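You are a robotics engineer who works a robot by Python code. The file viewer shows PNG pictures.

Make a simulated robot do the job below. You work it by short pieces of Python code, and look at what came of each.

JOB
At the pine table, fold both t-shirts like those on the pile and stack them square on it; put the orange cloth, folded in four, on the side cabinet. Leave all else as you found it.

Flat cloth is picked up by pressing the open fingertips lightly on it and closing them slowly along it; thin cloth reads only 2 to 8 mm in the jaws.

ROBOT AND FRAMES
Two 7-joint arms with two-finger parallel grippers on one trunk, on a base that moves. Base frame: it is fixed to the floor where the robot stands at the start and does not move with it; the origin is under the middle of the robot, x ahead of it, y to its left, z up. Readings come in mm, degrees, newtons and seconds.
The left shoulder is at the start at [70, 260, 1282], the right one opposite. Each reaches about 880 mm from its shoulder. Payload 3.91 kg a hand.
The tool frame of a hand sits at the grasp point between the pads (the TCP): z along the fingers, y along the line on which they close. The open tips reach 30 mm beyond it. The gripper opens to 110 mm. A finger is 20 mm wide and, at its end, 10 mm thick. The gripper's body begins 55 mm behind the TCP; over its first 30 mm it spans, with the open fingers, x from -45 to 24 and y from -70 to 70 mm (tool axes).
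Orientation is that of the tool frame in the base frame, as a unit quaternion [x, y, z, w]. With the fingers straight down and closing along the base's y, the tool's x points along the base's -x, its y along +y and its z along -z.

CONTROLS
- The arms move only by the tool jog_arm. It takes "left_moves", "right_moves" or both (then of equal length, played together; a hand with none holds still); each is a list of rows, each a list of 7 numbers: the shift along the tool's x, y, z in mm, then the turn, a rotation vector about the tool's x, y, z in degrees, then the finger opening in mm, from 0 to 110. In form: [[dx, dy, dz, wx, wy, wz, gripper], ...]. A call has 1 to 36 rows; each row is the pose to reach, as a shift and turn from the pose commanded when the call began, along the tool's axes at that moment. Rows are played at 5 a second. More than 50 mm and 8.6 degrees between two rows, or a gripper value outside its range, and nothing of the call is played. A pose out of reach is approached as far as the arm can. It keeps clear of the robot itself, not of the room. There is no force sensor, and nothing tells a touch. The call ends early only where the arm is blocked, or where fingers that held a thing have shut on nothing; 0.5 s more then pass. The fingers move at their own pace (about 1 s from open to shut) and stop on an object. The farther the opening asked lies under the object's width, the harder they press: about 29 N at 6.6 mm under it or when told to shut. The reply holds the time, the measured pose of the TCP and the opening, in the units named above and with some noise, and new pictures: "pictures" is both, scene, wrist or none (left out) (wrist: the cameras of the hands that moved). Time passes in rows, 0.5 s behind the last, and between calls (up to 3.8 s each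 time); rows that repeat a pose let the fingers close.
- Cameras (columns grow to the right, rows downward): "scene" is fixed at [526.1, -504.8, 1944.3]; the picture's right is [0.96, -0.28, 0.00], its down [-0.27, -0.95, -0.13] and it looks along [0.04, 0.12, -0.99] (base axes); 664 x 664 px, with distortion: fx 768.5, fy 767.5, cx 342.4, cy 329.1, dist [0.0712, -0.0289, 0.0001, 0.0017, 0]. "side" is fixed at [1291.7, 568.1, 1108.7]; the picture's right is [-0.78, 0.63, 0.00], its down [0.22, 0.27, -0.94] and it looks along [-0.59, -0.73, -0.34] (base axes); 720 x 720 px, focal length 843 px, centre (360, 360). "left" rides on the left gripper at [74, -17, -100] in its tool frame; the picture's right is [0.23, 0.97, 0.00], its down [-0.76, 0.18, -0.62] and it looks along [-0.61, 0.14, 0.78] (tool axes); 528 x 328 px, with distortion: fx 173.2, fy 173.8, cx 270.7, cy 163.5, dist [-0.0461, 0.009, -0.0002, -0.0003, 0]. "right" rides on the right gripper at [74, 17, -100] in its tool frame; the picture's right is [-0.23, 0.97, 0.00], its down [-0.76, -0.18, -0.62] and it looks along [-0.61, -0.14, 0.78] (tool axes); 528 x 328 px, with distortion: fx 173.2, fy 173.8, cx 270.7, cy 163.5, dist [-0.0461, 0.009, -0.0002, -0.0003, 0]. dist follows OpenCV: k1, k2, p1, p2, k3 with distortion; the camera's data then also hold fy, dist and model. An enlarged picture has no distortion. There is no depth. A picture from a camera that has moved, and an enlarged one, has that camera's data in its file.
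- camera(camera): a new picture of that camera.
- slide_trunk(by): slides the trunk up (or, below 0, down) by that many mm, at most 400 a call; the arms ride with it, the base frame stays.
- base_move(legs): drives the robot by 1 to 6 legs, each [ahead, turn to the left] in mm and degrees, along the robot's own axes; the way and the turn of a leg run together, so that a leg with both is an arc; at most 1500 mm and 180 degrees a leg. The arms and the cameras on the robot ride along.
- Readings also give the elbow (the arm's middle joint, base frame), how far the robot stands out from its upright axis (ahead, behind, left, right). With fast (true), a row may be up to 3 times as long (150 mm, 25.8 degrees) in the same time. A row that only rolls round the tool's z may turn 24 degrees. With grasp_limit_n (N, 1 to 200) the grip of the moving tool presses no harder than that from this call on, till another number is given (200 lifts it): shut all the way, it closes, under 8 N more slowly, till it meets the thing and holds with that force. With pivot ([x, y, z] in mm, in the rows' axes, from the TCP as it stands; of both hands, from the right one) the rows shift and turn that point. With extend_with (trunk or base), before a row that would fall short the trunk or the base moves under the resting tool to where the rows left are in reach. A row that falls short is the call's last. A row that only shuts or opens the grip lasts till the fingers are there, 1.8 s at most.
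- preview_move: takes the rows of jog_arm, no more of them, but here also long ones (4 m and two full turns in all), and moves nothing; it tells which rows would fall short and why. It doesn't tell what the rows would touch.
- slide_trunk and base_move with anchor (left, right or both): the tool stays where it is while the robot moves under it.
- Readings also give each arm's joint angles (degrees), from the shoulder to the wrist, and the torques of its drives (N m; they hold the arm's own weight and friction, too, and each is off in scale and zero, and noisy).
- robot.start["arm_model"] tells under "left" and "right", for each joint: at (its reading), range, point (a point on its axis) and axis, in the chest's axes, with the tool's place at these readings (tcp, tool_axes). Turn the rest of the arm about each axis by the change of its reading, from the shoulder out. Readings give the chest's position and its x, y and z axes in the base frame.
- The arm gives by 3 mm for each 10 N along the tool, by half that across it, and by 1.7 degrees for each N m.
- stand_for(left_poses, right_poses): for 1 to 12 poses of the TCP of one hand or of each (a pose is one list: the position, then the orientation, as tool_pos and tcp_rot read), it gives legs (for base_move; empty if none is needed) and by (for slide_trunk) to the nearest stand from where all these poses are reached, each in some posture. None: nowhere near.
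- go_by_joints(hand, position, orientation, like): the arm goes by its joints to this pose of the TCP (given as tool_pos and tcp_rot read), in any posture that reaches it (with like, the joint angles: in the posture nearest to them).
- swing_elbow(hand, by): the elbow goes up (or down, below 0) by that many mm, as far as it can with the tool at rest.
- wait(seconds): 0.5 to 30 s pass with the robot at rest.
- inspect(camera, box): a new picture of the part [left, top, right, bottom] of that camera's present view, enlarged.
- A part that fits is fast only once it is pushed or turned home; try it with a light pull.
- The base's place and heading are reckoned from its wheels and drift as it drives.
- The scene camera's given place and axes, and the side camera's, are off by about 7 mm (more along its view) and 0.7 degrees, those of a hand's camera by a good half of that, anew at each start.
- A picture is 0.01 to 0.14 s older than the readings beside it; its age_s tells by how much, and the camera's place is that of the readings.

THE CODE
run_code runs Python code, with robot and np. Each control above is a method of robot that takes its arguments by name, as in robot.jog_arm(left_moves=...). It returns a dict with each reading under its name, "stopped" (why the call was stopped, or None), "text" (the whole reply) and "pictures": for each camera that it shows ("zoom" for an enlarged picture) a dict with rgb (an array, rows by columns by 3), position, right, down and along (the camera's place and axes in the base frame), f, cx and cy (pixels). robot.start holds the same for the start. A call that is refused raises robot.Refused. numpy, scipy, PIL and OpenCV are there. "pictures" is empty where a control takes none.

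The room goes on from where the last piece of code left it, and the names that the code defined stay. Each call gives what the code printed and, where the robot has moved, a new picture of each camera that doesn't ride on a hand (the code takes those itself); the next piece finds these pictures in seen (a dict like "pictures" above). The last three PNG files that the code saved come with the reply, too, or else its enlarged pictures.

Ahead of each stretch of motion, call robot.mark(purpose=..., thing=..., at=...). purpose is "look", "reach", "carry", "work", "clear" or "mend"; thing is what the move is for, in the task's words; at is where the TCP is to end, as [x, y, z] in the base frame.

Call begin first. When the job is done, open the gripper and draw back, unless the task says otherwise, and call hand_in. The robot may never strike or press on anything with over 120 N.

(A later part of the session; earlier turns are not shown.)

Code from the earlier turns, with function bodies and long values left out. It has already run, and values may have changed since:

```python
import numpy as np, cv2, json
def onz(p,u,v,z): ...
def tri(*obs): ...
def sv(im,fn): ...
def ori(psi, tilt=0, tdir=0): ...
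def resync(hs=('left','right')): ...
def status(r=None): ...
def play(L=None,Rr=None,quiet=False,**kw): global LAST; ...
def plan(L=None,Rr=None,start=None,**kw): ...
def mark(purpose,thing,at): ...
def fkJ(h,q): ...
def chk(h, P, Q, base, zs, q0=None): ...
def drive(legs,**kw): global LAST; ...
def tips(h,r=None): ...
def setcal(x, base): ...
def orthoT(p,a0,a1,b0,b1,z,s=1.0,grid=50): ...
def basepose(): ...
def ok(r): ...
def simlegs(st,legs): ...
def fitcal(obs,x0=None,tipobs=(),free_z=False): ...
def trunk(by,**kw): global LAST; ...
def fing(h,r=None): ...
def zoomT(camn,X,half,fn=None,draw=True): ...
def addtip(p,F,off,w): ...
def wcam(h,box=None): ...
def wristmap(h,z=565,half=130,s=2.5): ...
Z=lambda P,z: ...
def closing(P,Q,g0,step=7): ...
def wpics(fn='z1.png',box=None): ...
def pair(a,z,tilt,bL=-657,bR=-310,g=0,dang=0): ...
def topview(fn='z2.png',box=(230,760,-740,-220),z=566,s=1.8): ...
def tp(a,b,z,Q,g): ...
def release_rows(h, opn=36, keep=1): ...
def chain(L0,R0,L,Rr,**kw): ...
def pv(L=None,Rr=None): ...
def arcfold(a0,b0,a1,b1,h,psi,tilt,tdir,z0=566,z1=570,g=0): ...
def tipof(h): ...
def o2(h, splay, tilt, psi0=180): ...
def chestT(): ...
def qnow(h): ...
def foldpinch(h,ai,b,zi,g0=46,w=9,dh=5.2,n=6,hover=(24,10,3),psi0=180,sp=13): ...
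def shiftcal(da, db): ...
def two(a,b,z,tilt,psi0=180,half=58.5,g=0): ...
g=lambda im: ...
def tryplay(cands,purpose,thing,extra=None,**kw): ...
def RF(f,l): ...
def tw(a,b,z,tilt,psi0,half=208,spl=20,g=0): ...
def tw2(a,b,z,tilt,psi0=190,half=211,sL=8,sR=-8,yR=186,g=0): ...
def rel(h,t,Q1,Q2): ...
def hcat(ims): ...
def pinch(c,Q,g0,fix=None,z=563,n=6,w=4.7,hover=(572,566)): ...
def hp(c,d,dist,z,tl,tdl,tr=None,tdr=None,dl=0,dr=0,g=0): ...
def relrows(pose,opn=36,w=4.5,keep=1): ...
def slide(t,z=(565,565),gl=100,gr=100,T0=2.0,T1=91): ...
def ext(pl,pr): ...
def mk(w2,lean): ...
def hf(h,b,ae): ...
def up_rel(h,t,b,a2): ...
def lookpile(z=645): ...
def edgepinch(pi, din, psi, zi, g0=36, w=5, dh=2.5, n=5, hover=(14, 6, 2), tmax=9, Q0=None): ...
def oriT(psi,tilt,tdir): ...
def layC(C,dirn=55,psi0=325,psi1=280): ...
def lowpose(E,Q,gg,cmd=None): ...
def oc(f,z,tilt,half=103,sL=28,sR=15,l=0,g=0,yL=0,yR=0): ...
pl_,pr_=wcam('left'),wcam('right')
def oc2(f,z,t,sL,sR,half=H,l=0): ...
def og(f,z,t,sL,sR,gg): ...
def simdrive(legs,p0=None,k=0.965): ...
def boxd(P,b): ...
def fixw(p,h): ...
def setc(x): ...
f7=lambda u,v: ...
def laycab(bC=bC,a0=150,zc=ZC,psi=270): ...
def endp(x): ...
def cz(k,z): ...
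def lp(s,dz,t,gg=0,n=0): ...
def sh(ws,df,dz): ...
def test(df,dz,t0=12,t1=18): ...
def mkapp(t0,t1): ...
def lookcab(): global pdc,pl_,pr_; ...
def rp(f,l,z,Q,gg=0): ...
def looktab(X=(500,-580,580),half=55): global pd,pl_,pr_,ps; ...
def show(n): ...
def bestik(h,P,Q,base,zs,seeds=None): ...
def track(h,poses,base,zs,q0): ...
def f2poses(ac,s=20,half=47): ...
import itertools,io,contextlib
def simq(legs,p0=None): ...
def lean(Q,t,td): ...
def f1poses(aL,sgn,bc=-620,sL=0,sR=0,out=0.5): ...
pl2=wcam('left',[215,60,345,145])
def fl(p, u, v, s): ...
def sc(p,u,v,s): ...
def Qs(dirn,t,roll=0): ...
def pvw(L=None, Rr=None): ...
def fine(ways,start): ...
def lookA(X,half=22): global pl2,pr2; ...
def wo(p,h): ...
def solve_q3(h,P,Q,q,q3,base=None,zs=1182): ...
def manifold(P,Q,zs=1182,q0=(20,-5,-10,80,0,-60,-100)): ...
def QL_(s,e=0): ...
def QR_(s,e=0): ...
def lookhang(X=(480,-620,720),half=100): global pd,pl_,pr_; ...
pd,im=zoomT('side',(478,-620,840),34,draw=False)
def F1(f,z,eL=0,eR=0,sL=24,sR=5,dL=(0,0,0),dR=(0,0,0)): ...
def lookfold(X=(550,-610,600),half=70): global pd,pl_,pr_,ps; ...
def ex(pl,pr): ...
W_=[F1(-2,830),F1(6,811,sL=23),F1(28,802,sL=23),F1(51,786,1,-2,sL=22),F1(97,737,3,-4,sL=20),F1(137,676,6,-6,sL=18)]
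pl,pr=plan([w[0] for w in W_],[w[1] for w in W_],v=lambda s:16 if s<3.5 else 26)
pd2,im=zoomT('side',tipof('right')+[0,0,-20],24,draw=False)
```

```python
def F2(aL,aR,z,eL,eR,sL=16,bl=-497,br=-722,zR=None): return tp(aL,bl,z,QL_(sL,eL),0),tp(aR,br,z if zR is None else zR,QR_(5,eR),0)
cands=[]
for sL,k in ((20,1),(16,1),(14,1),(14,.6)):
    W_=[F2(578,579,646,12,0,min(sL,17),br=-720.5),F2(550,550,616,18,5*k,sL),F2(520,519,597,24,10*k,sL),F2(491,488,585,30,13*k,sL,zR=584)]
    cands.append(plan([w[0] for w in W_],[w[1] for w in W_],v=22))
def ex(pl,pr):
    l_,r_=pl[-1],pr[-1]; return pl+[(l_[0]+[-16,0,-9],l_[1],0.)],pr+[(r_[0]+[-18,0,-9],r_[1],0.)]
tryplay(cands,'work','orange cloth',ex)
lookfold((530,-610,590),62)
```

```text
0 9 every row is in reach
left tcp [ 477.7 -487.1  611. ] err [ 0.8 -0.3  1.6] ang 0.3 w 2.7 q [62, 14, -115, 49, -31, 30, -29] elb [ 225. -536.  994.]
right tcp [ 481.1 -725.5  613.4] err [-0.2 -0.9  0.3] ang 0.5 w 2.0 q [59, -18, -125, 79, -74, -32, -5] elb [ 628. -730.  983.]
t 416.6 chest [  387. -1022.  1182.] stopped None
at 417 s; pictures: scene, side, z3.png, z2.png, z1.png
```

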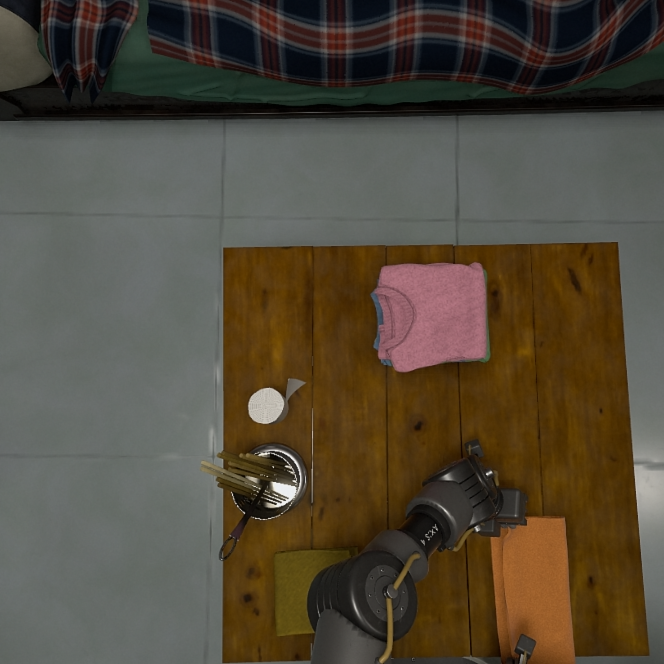

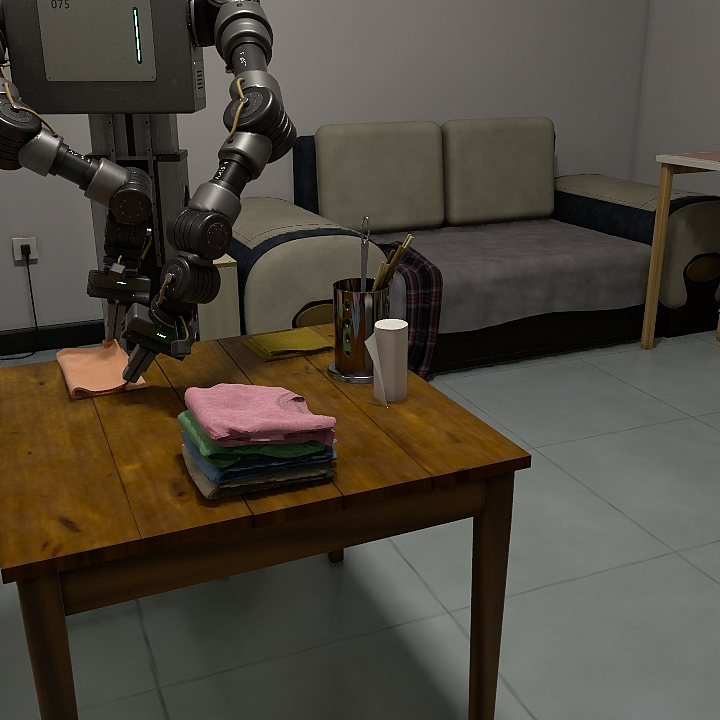

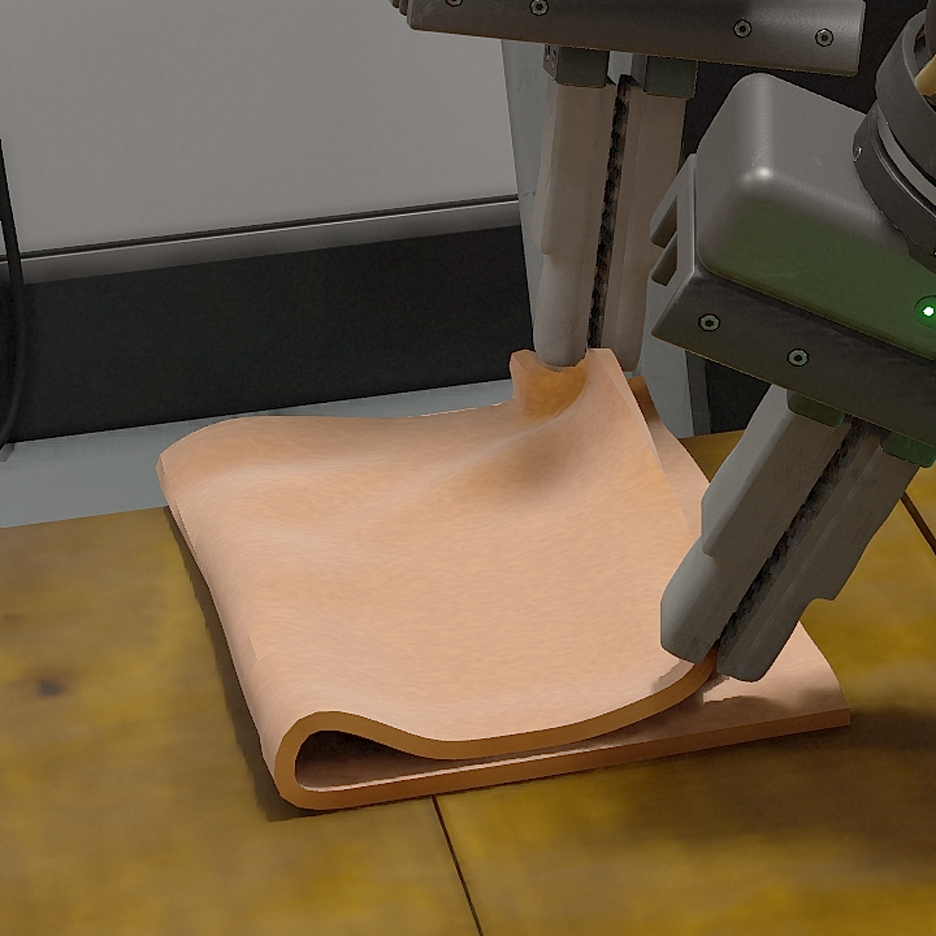

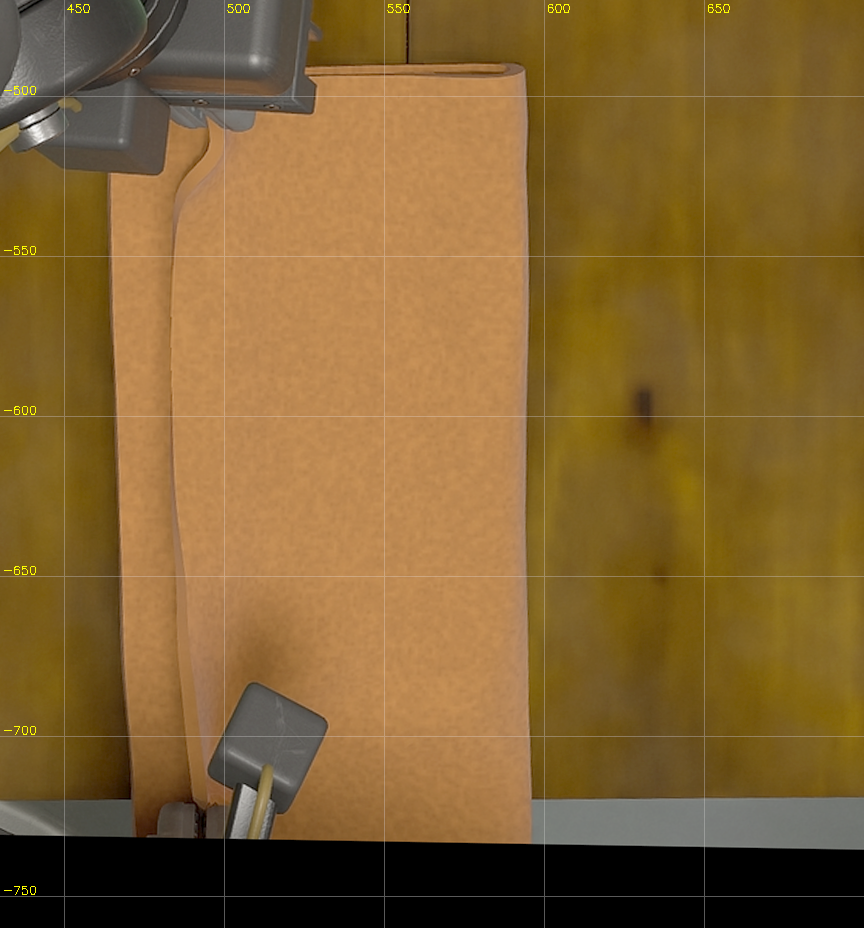

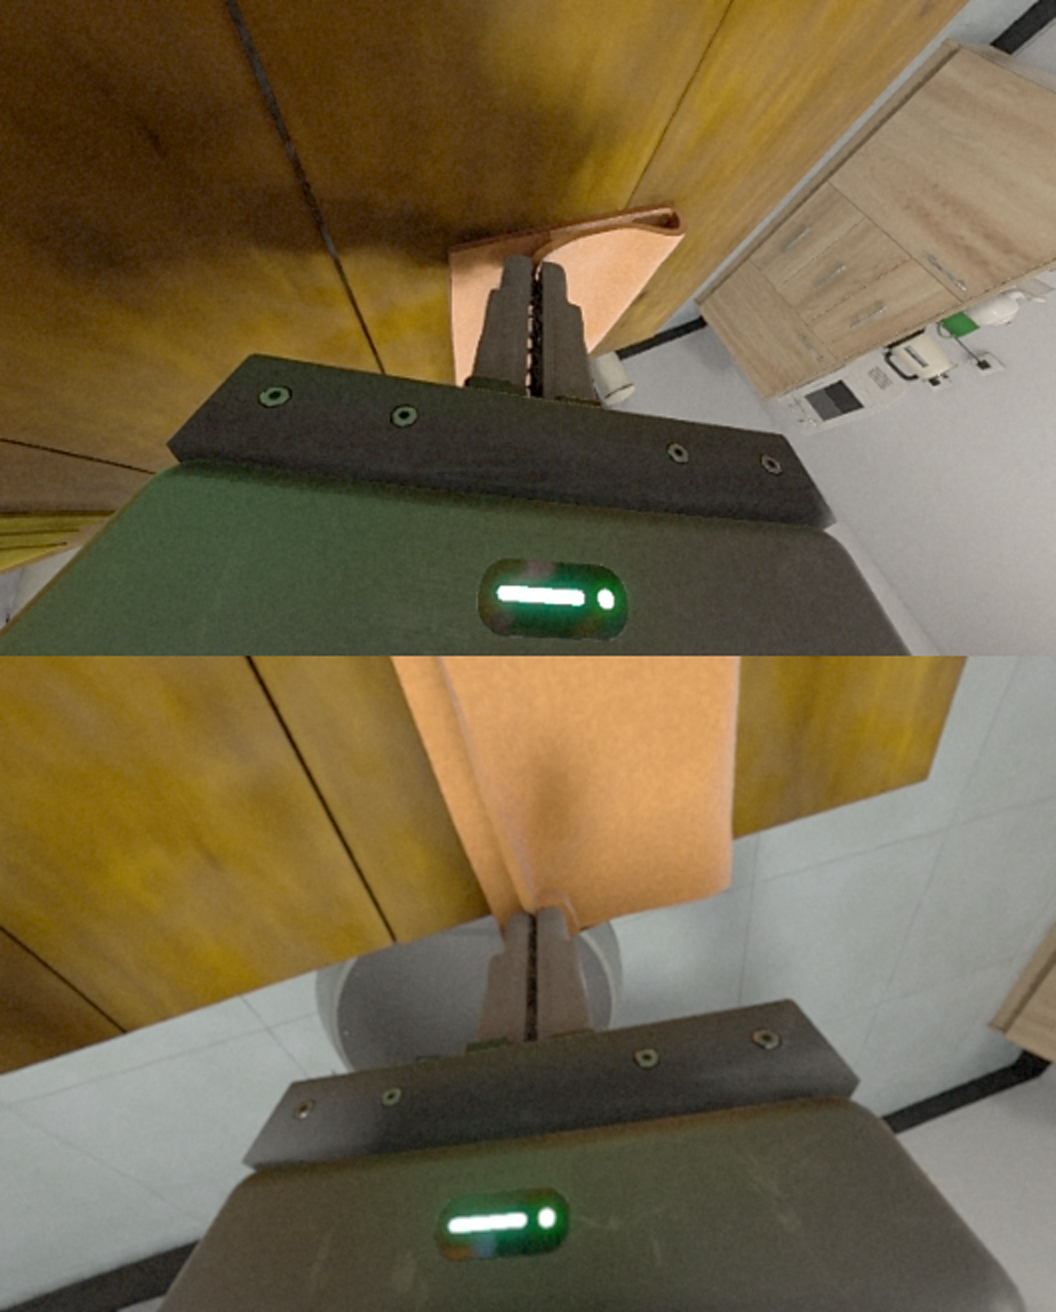

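```python
fin=[F2(482,480,580.5,30,13,20,zR=579.5),F2(473.5,472,577,30,13,20,zR=575.5)]
pl=[w[0] for w in fin]; pr=[w[1] for w in fin]
pl.append(pl[-1]); pr.append(pr[-1])
def rel(pose,opn,up,w=2.5,side=-1):
    # open so that the trailing (east) finger stays, then draw up
    P,Q,_=pose; y=Q[:,1]*np.sign(Q[0,1])   # points east
    out=[]
    for k,o in enumerate((opn*.5,opn)):
        d=side*y*(o-w)/2; d[2]=max(d[2],0)+ (o-w)/2*abs(y[2])+1.5*(k+1); out.append((P+d,Q,o))
    out.append((out[-1][0]+[-6,0,up*.45],Q,opn)); out.append((out[-2][0]+[-8,0,up],Q,opn))
    return out
rl,rr=rel(pl[-1],24,34),rel(pr[-1],22,38)
print(pv(pl+rl,pr+rr))
mark('work','orange cloth',pr[-1][0]); play(pl,pr,quiet=True)
mark('clear','orange cloth',rr[-1][0]); play(rl,rr)
lookfold((530,-610,590),62)
```

```text
right hand would fall short: row 6, 7 (row 6: the arm would meet the robot's body; short by 3.0 mm and 0.0 degrees; another posture of the arm reaches the last pose)
left tcp [ 444.4 -488.   627. ] err [  2.3  -1.3 -16.8] ang 0.3 w 23.8 q [64, 21, -114, 59, -32, 26, -30] elb [ 184. -524. 1010.]
right tcp [ 451.  -725.8  624. ] err [  3.2  -1.2 -23.8] ang 0.3 w 21.8 q [52, -19, -115, 74, -83, -39, -9] elb [ 614. -747.  959.]
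t 418.8 chest [  387. -1022.  1182.] stopped None
at 419 s; pictures: scene, side, z3.png, z2.png, z1.png
```

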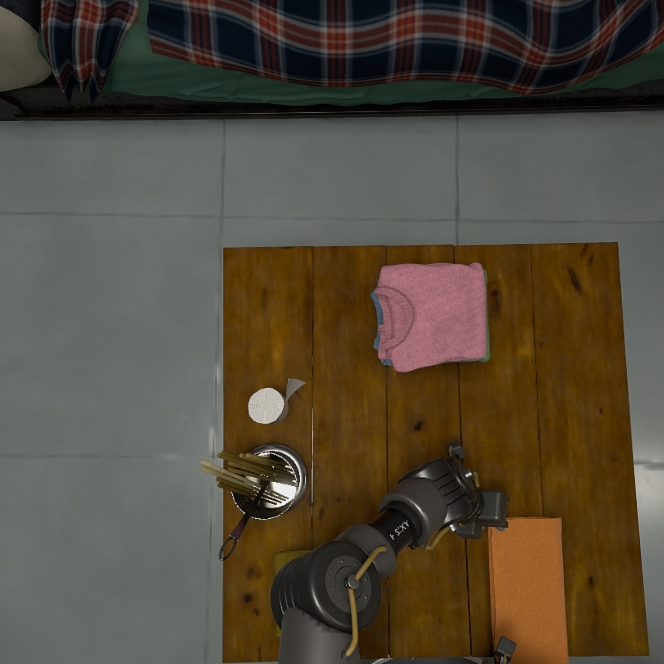

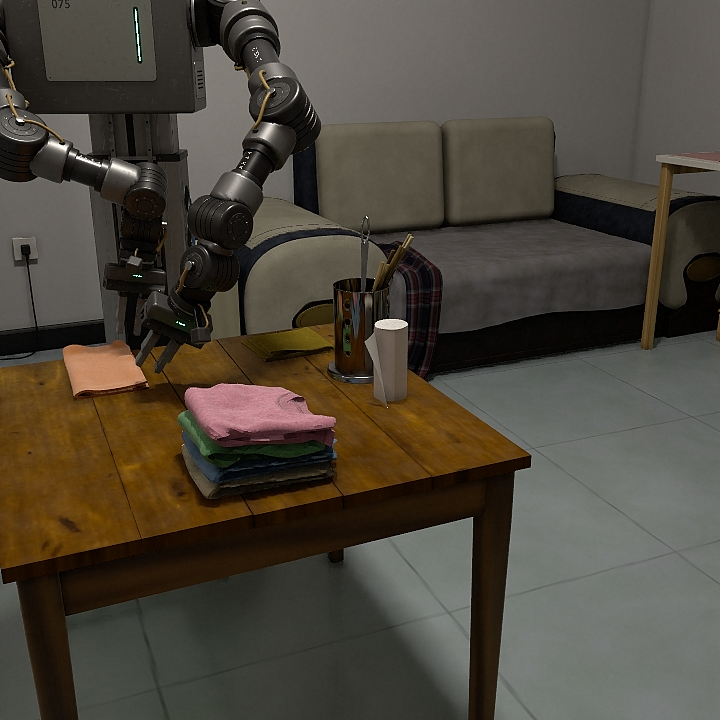

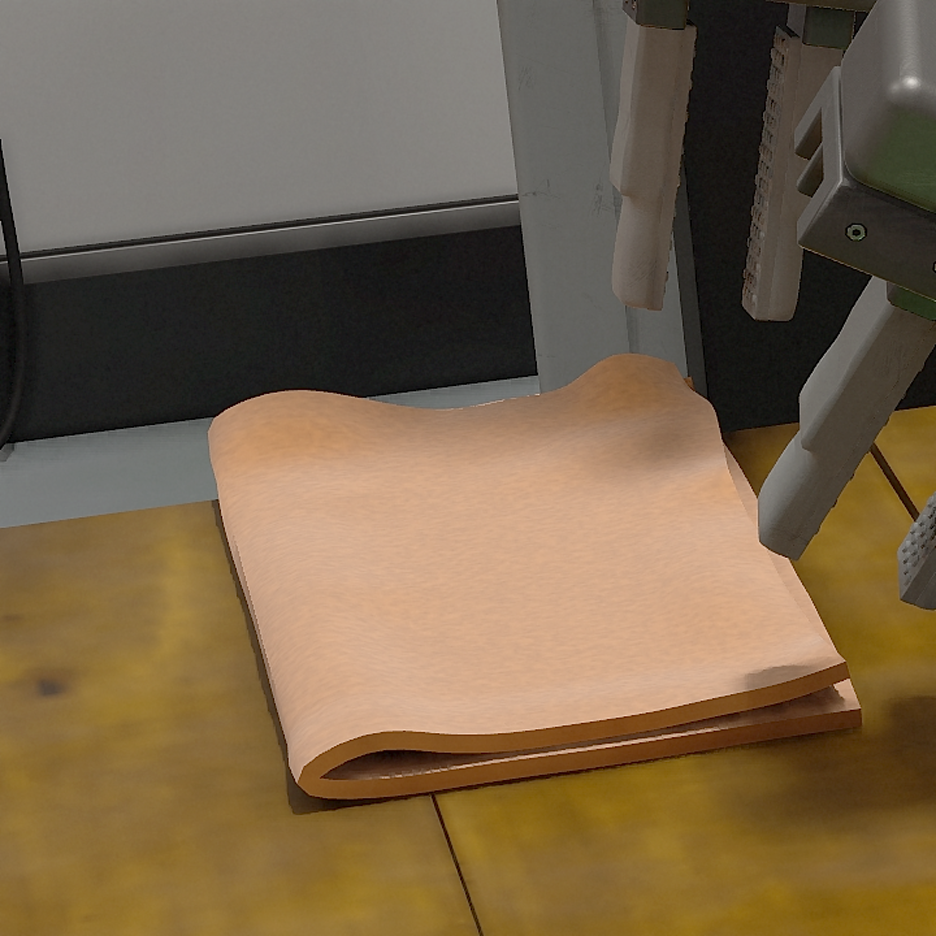

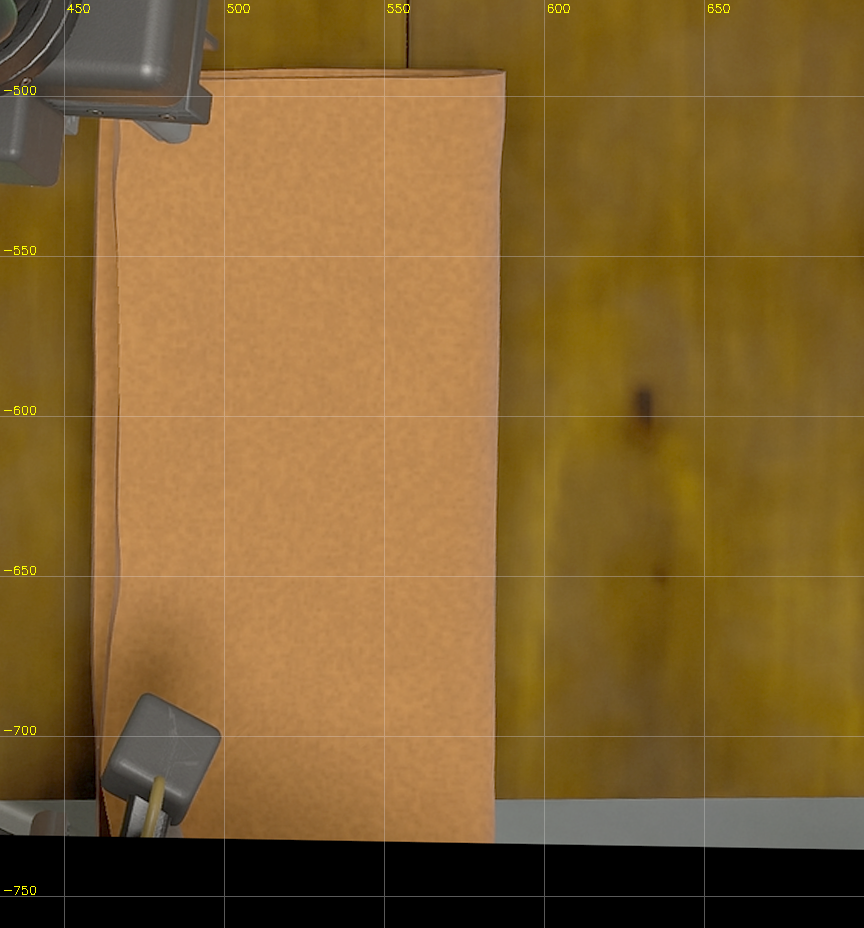

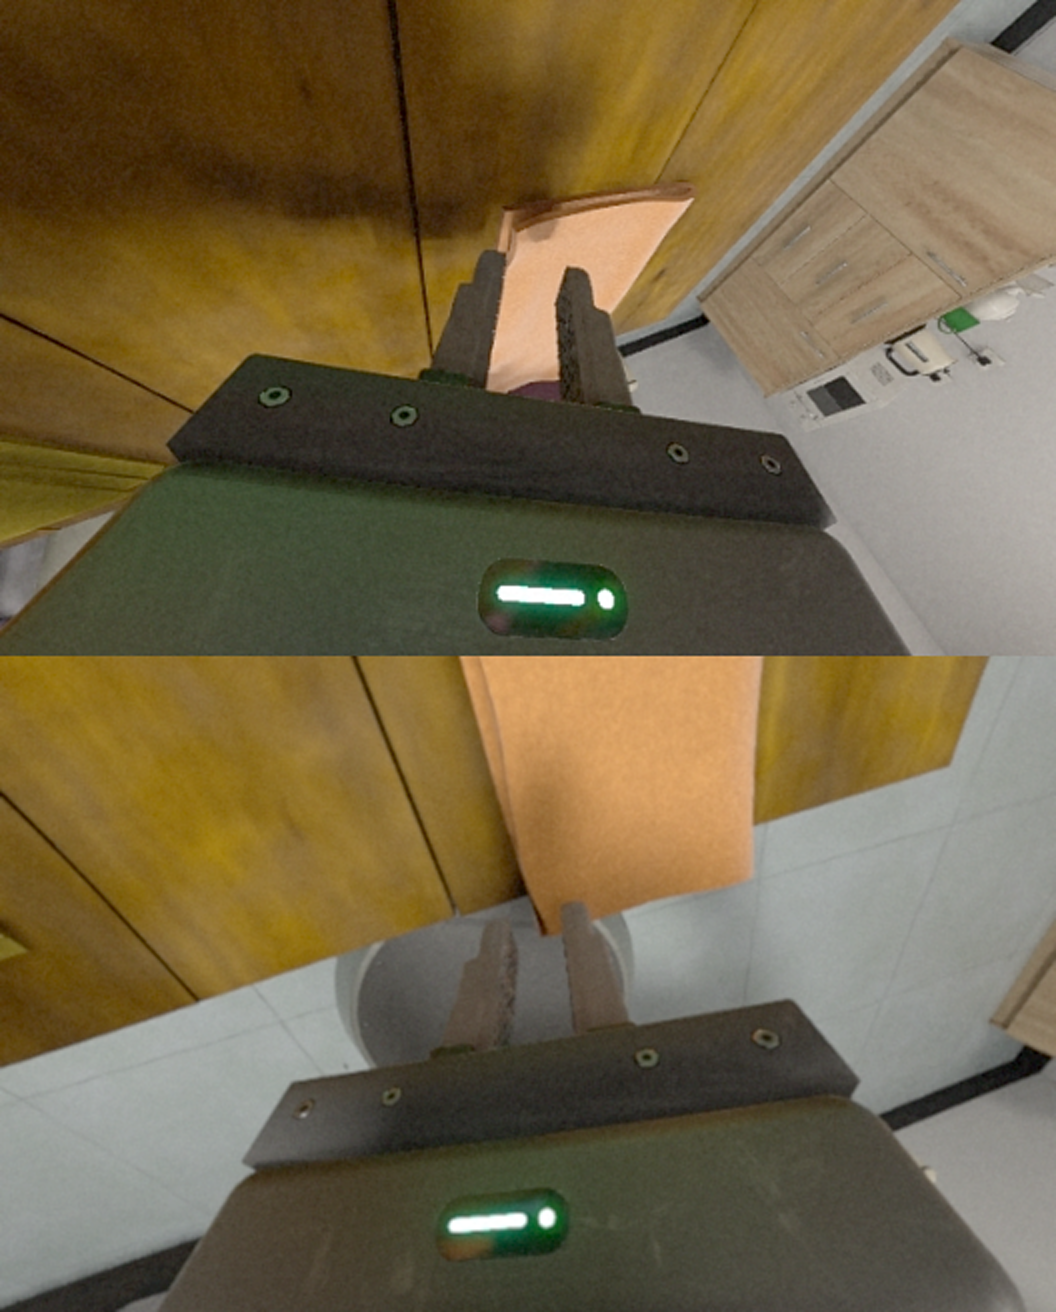

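```python
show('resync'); resync(); status()
pr2,im=zoomT('right',(475,-725,572),36,draw=False); sv(cv2.resize(g(im[::-1,::-1]),None,fx=2.0,fy=2.0,interpolation=cv2.INTER_CUBIC),'z1.png')
pd2,im=zoomT('side',(480,-725,575),20,draw=False); sv(cv2.resize(g(im),None,fx=1.2,fy=1.2,interpolation=cv2.INTER_CUBIC),'z3.png')
im=wristmap('right',z=570,half=150,s=3); sv(g(im),'z2.png')
```

```text
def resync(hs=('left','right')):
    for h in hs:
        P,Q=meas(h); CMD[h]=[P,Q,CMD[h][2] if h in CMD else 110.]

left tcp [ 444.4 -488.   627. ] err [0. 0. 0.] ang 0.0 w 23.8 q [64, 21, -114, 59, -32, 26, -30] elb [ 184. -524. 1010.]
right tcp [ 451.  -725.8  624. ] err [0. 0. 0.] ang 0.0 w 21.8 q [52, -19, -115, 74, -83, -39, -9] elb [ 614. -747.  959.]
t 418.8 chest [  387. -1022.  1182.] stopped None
at 419 s; pictures: z1.png, z3.png, z2.png
```

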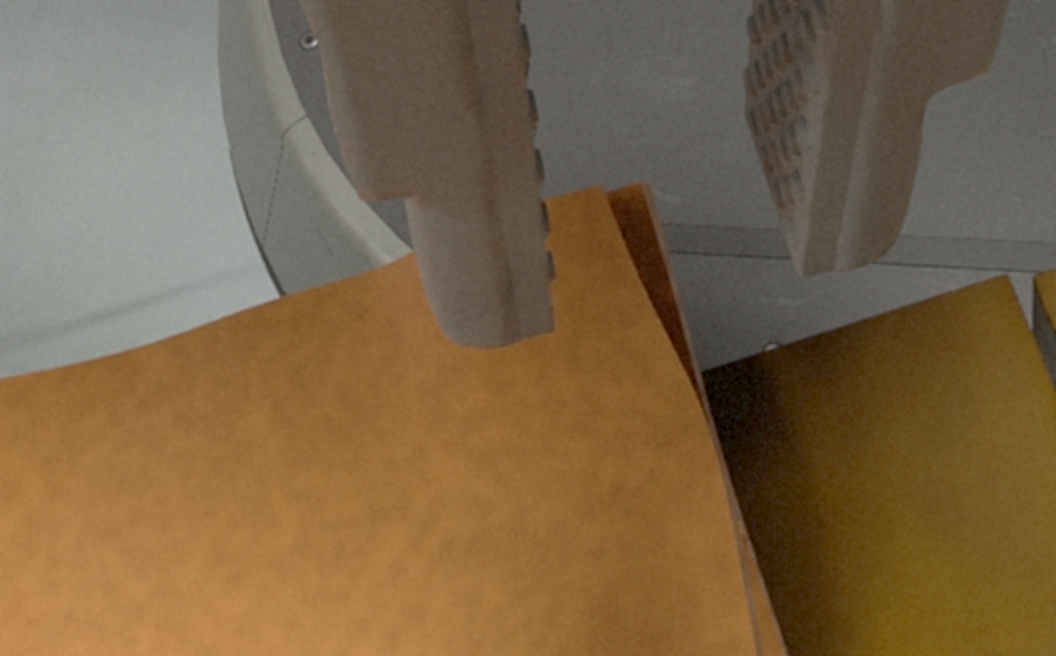

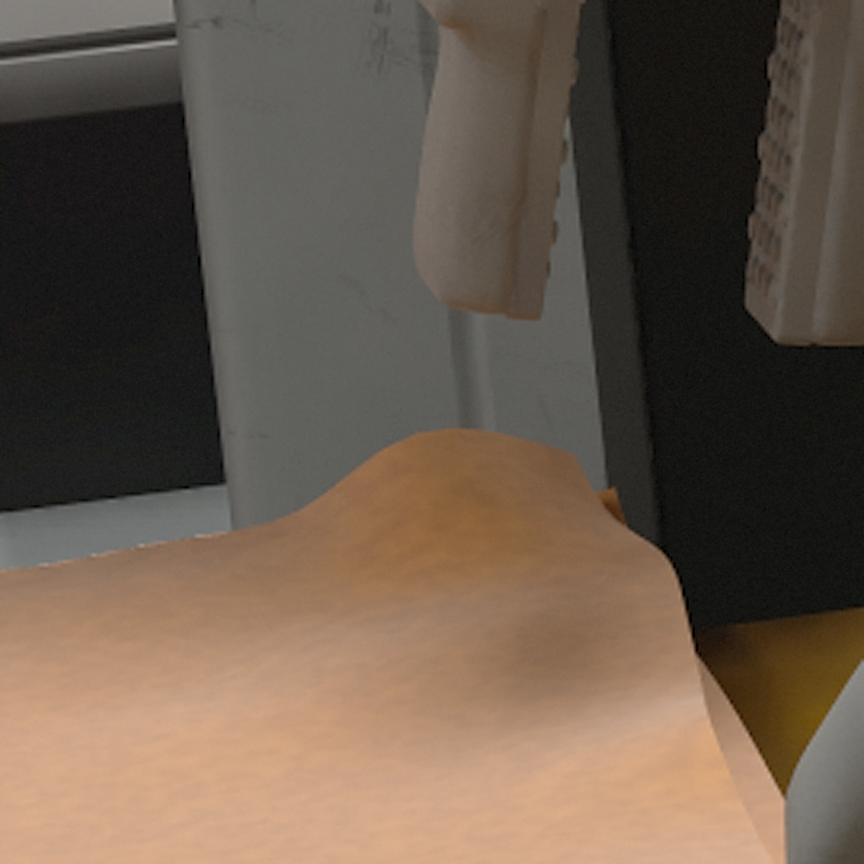

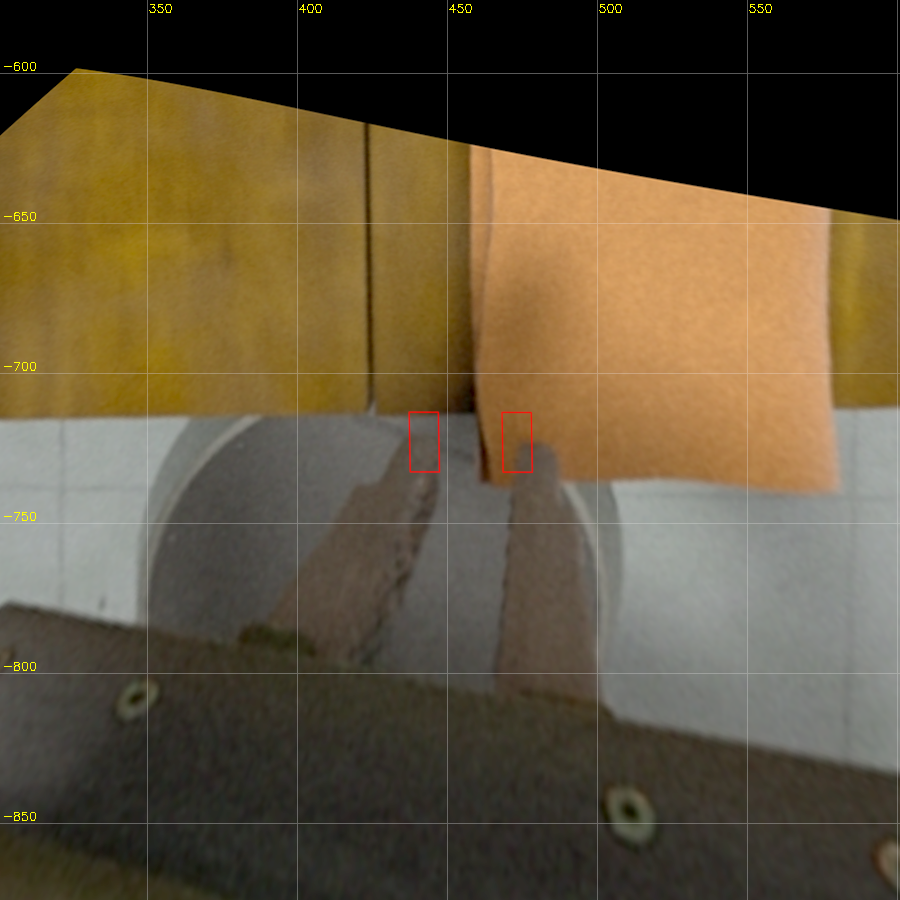

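```python
hd=np.radians(basepose()[2]); fwv=np.array([np.cos(hd),np.sin(hd),0])
def su(h,a,b,z,s,t,gg,cmd=None,psi0=90): return lowpose([a,b,z],o2(h,s,t,psi0),gg,cmd)
def shf(p,d): return (p[0]+fwv*d,p[1],p[2])
aLg,aRg=471,568
for d in (80,130,180):
  for t in (45,56):
    for s in (14,18,22):
        Lw=[shf(su('left',aLg-45,-750,620,s,t*.6,40),d),shf(su('left',aLg-8,-752,572,s,t,40),d),shf(su('left',aLg,-722,558,s,t,40),d)]
        Rw=[shf(su('right',aRg+10,-770,620,s,t*.5,40),d),shf(su('right',aRg+8,-752,572,s,t,40),d),shf(su('right',aRg,-722,558,s,t,40),d)]
        pl,pr=plan(Lw,Rw,v=60,w=12,ease=False)
        print(d,t,s,len(pl),pvw(pl,pr)[:210].replace('another posture of the arm reaches the last pose','AP'))
```

```text
80 45 14 11 every row is in reach
80 45 18 11 every row is in reach
80 45 22 11 every row is in reach
80 56 14 12 every row is in reach
80 56 18 12 every row is in reach
80 56 22 12 every row is in reach
130 45 14 11 every row is in reach
130 45 18 11 every row is in reach
130 45 22 11 every row is in reach
130 56 14 12 every row is in reach
130 56 18 12 every row is in reach
130 56 22 12 every row is in reach
180 45 14 11 every row is in reach
180 45 18 11 every row is in reach
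180 45 22 11 every row is in reach
180 56 14 12 every row is in reach
180 56 18 12 every row is in reach
180 56 22 12 every row is in reach
at 419 s; pictures: scene, side
```

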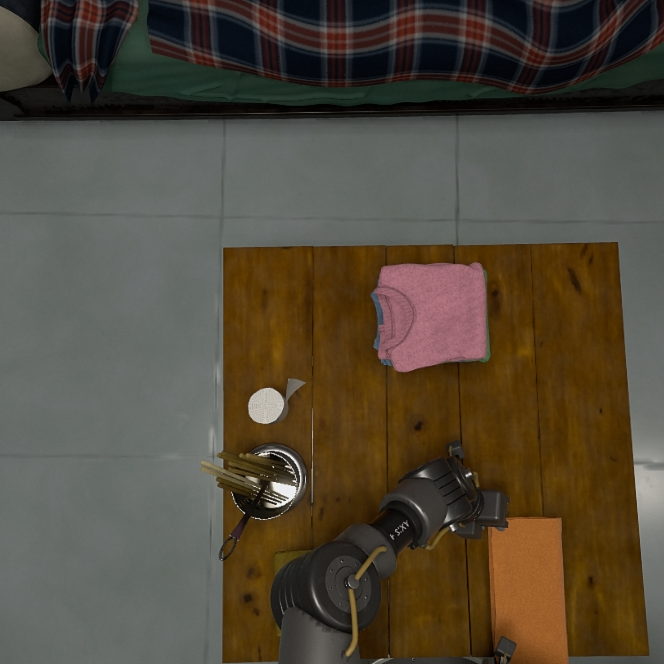

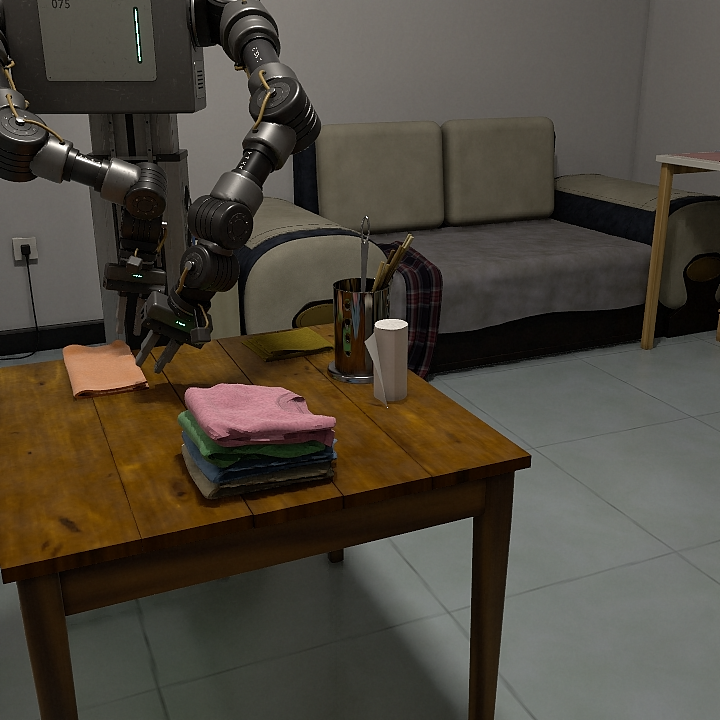

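```python
for d,t,s,sepa in ((130,50,10,97),(130,50,6,97),(130,50,0,97),(130,50,14,80),(130,50,14,60),(130,50,18,70),(0,45,18,97),(40,50,18,97)):
    aR=aLg+sepa
    Lw=[shf(su('left',aLg-45,-750,620,s,t*.6,40),d),shf(su('left',aLg-8,-752,572,s,t,40),d),shf(su('left',aLg,-722,558,s,t,40),d)]
    Rw=[shf(su('right',aRg+10,-770,620,s,t*.5,40),d),shf(su('right',aR+8,-752,572,s,t,40),d),shf(su('right',aR,-722,558,s,t,40),d)]
    pl,pr=plan(Lw,Rw,v=60,w=12,ease=False)
    print(d,t,s,sepa,len(pl),pvw(pl,pr)[:260].replace('another posture of the arm reaches the last pose','AP'))
```

```text
130 50 10 97 11 every row is in reach
130 50 6 97 12 every row is in reach
130 50 0 97 12 every row is in reach
130 50 14 80 11 every row is in reach
130 50 14 60 11 every row is in reach
130 50 18 70 11 every row is in reach
0 45 18 97 11 every row is in reach
40 50 18 97 11 every row is in reach
at 419 s; pictures: scene, side
```

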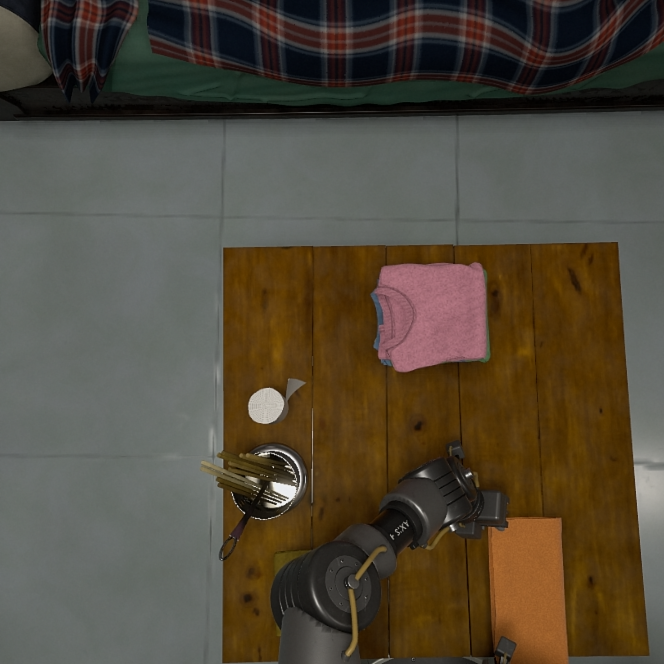

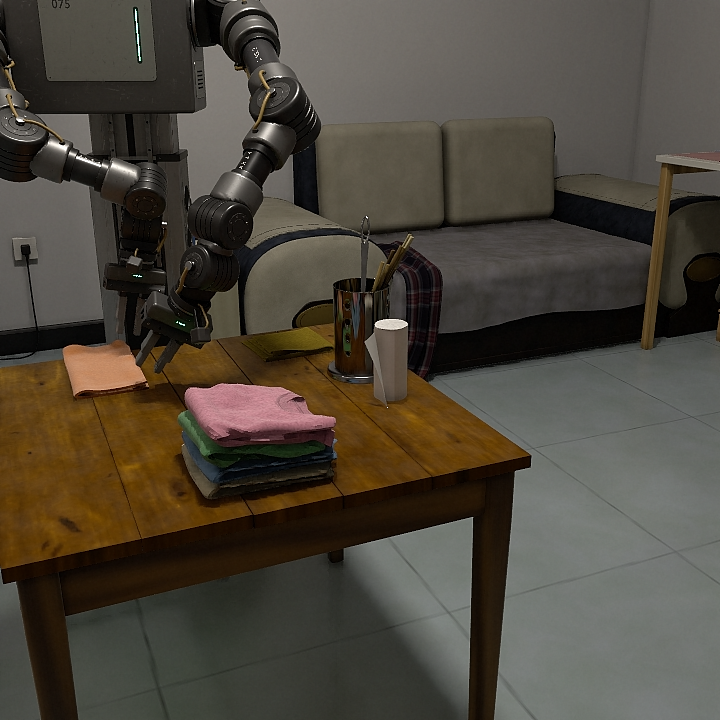

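```python
from scipy.spatial import cKDTree
def hull(h,g_=40):
    pts=[]
    for z in np.arange(-55,31,8):
        for s in (-1,1):
            for x in (-10,10): pts+= [[x,s*(g_/2),z],[x,s*(g_/2+(10 if z>5 else 16)),z]]
    for z in (-55,-70,-85,-105):
        for x in np.linspace(-45,24,6):
            for y in np.linspace(-70,70,9): pts.append([x,y,z])
    for z in np.arange(-115,-260,-15):
        for t in np.linspace(0,2*np.pi,14)[:-1]: pts.append([-10+52*np.cos(t),52*np.sin(t),z])
    c=np.array([74,-17 if h=='left' else 17,-105])
    for d in itertools.product((-20,0,20),repeat=3): pts.append(c+np.array(d)+[6,0,-8])
    return np.array(pts,float)
def hpts(h,pose): P,Q,g_=pose; return P+hull(h,max(g_,3))@Q.T
def hgap(pl,pr):
    n=max(len(pl),len(pr)); pl=list(pl)+[pl[-1]]*(n-len(pl)); pr=list(pr)+[pr[-1]]*(n-len(pr))
    return np.array([cKDTree(hpts('left',a)).query(hpts('right',b))[0].min() for a,b in zip(pl,pr)]).round()
mark('reach','orange cloth',[520,-745,590]); drive([[-120,0]]); status()
aLg,aRg,SP,TT=474,568,20,50
hovL,hovR=su('left',aLg-9,-757,568,SP,TT,52),su('right',aRg+9,-757,568,SP,TT,52)
pl,pr=plan([tp(415,-680,628,lean(ori(-45,20,-45),30,45),40),tp(440,-752,618,o2('left',SP,42,84),50),hovL],
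           [tp(505,-812,610,lean(ori(232,10,150),14,70),36),tp(570,-770,612,o2('right',SP,38,98),50),hovR])
print(len(pl),hgap(pl,pr),[int(hpts('left',p)[:,2].min()) for p in pl])
def gripseq(dl=(0,0),dr=(0,0)):
    o=[]
    for h,a,s_,d in (('left',aLg,-1,dl),('right',aRg,1,dr)):
        a=a+d[0]; b=d[1]
        o.append([su(h,a+s_*5,-740+b,553,SP,TT,52),su(h,a+s_*1,-726+b,547,SP,TT,52),su(h,a,-720.5+b,549,SP,TT,50),su(h,a,-720.5+b,556,SP,TT,42),su(h,a,-720.5+b,561.5,SP,TT,32)])
    return o
gl,gr=gripseq()
def hangp(b,z,t,s=20,ac=521,half=47): return tp(ac-half,b,z,o2('left',s,t,90),0),tp(ac+half,b,z,o2('right',s,t,90),0)
W_=[hangp(-690,680,45),hangp(-640,850,35)]
l2,r2=plan([w[0] for w in W_],[w[1] for w in W_],start={'left':gl[-1],'right':gr[-1]},v=70)
print(pv(pl+gl+l2,pr+gr+r2),hgap(gl+l2,gr+r2))
```

```text
base [  345. -1135.    -5.] 68.43275148434343 stands [620.0, 280.0, 450.0, 330.0] None
left tcp [ 403.3 -597.3  626.3] err [0. 0. 0.] ang 0.0 w 23.8 q [64, 21, -114, 59, -32, 26, -30] elb [ 143. -634. 1009.]
right tcp [ 409.6 -835.4  623.9] err [0. 0. 0.] ang 0.0 w 21.8 q [52, -19, -115, 74, -83, -39, -9] elb [ 571. -857.  959.]
t 420.6 chest [  346. -1131.  1182.] stopped None
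16 [121. 115. 114. 116. 104.  97.  98.  91.  85.  84.  87.  95. 105. 102.
  91.  86.] [595, 600, 605, 609, 612, 614, 613, 612, 610, 608, 605, 602, 597, 587, 568, 561]
every row is in reach [78. 70. 68. 68. 68. 68. 68. 68. 68. 68. 68.]
at 421 s; pictures: scene, side
```

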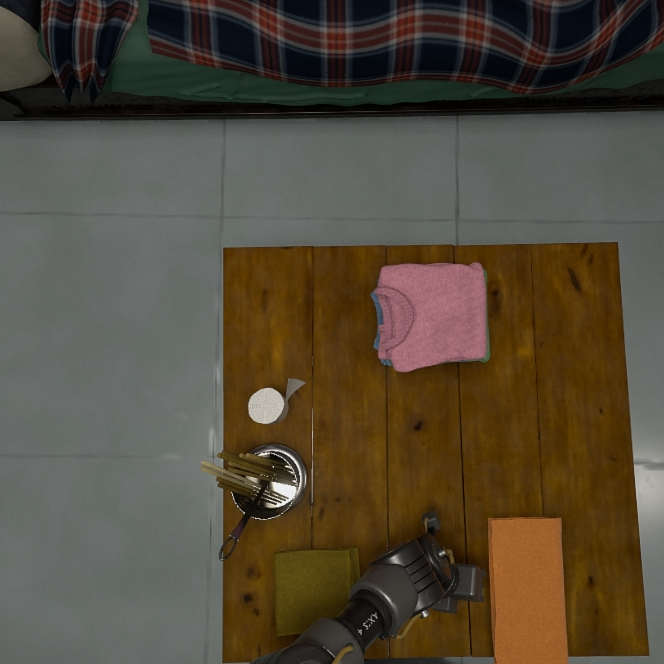

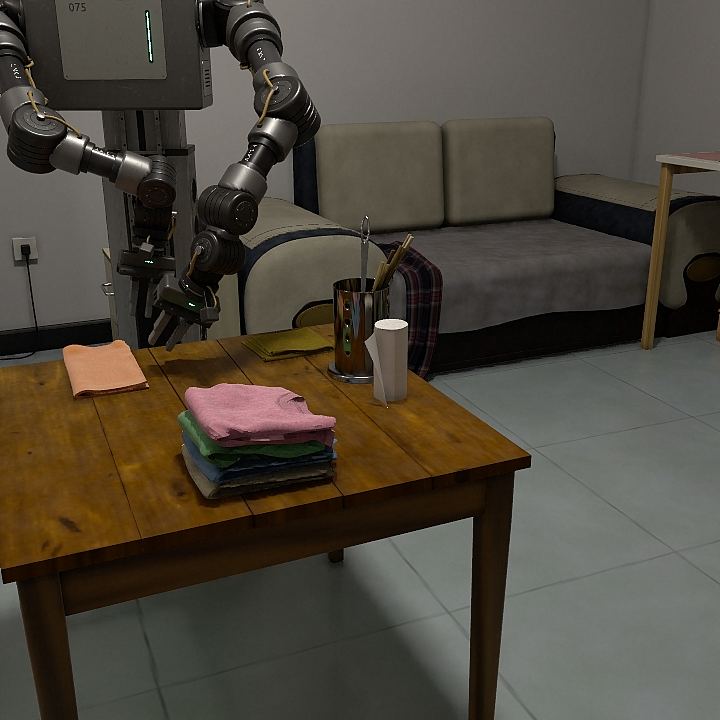

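```python
mark('reach','orange cloth',gr[-1][0]); play(pl,pr)
def look2(half=60):
    global pl2,pr2
    pl2,a=zoomT('left',tipof('left'),half); pr2,b=zoomT('right',tipof('right'),half)
    sv(cv2.resize(g(np.vstack([a,b])),None,fx=1.9,fy=1.9,interpolation=cv2.INTER_CUBIC),'z1.png')
look2()
sv(g(np.hstack([wristmap('left',563.4,90,3.2),wristmap('right',563.4,90,3.2)])),'z2.png')
```

```text
left tcp [ 454.2 -761.4  606.4] err [-0.6  0.5  0.4] ang 0.3 w 50.7 q [21, 8, -108, 80, 75, -55, -39] elb [ 152. -844.  826.]
right tcp [ 587.5 -763.   606.1] err [ 0.2 -1.1  0.1] ang 0.1 w 51.9 q [37, 32, -108, 89, 22, -22, -21] elb [  848. -1043.   909.]
t 424.9 chest [  345. -1132.  1182.] stopped None
at 425 s; pictures: scene, side, z1.png, z2.png
```

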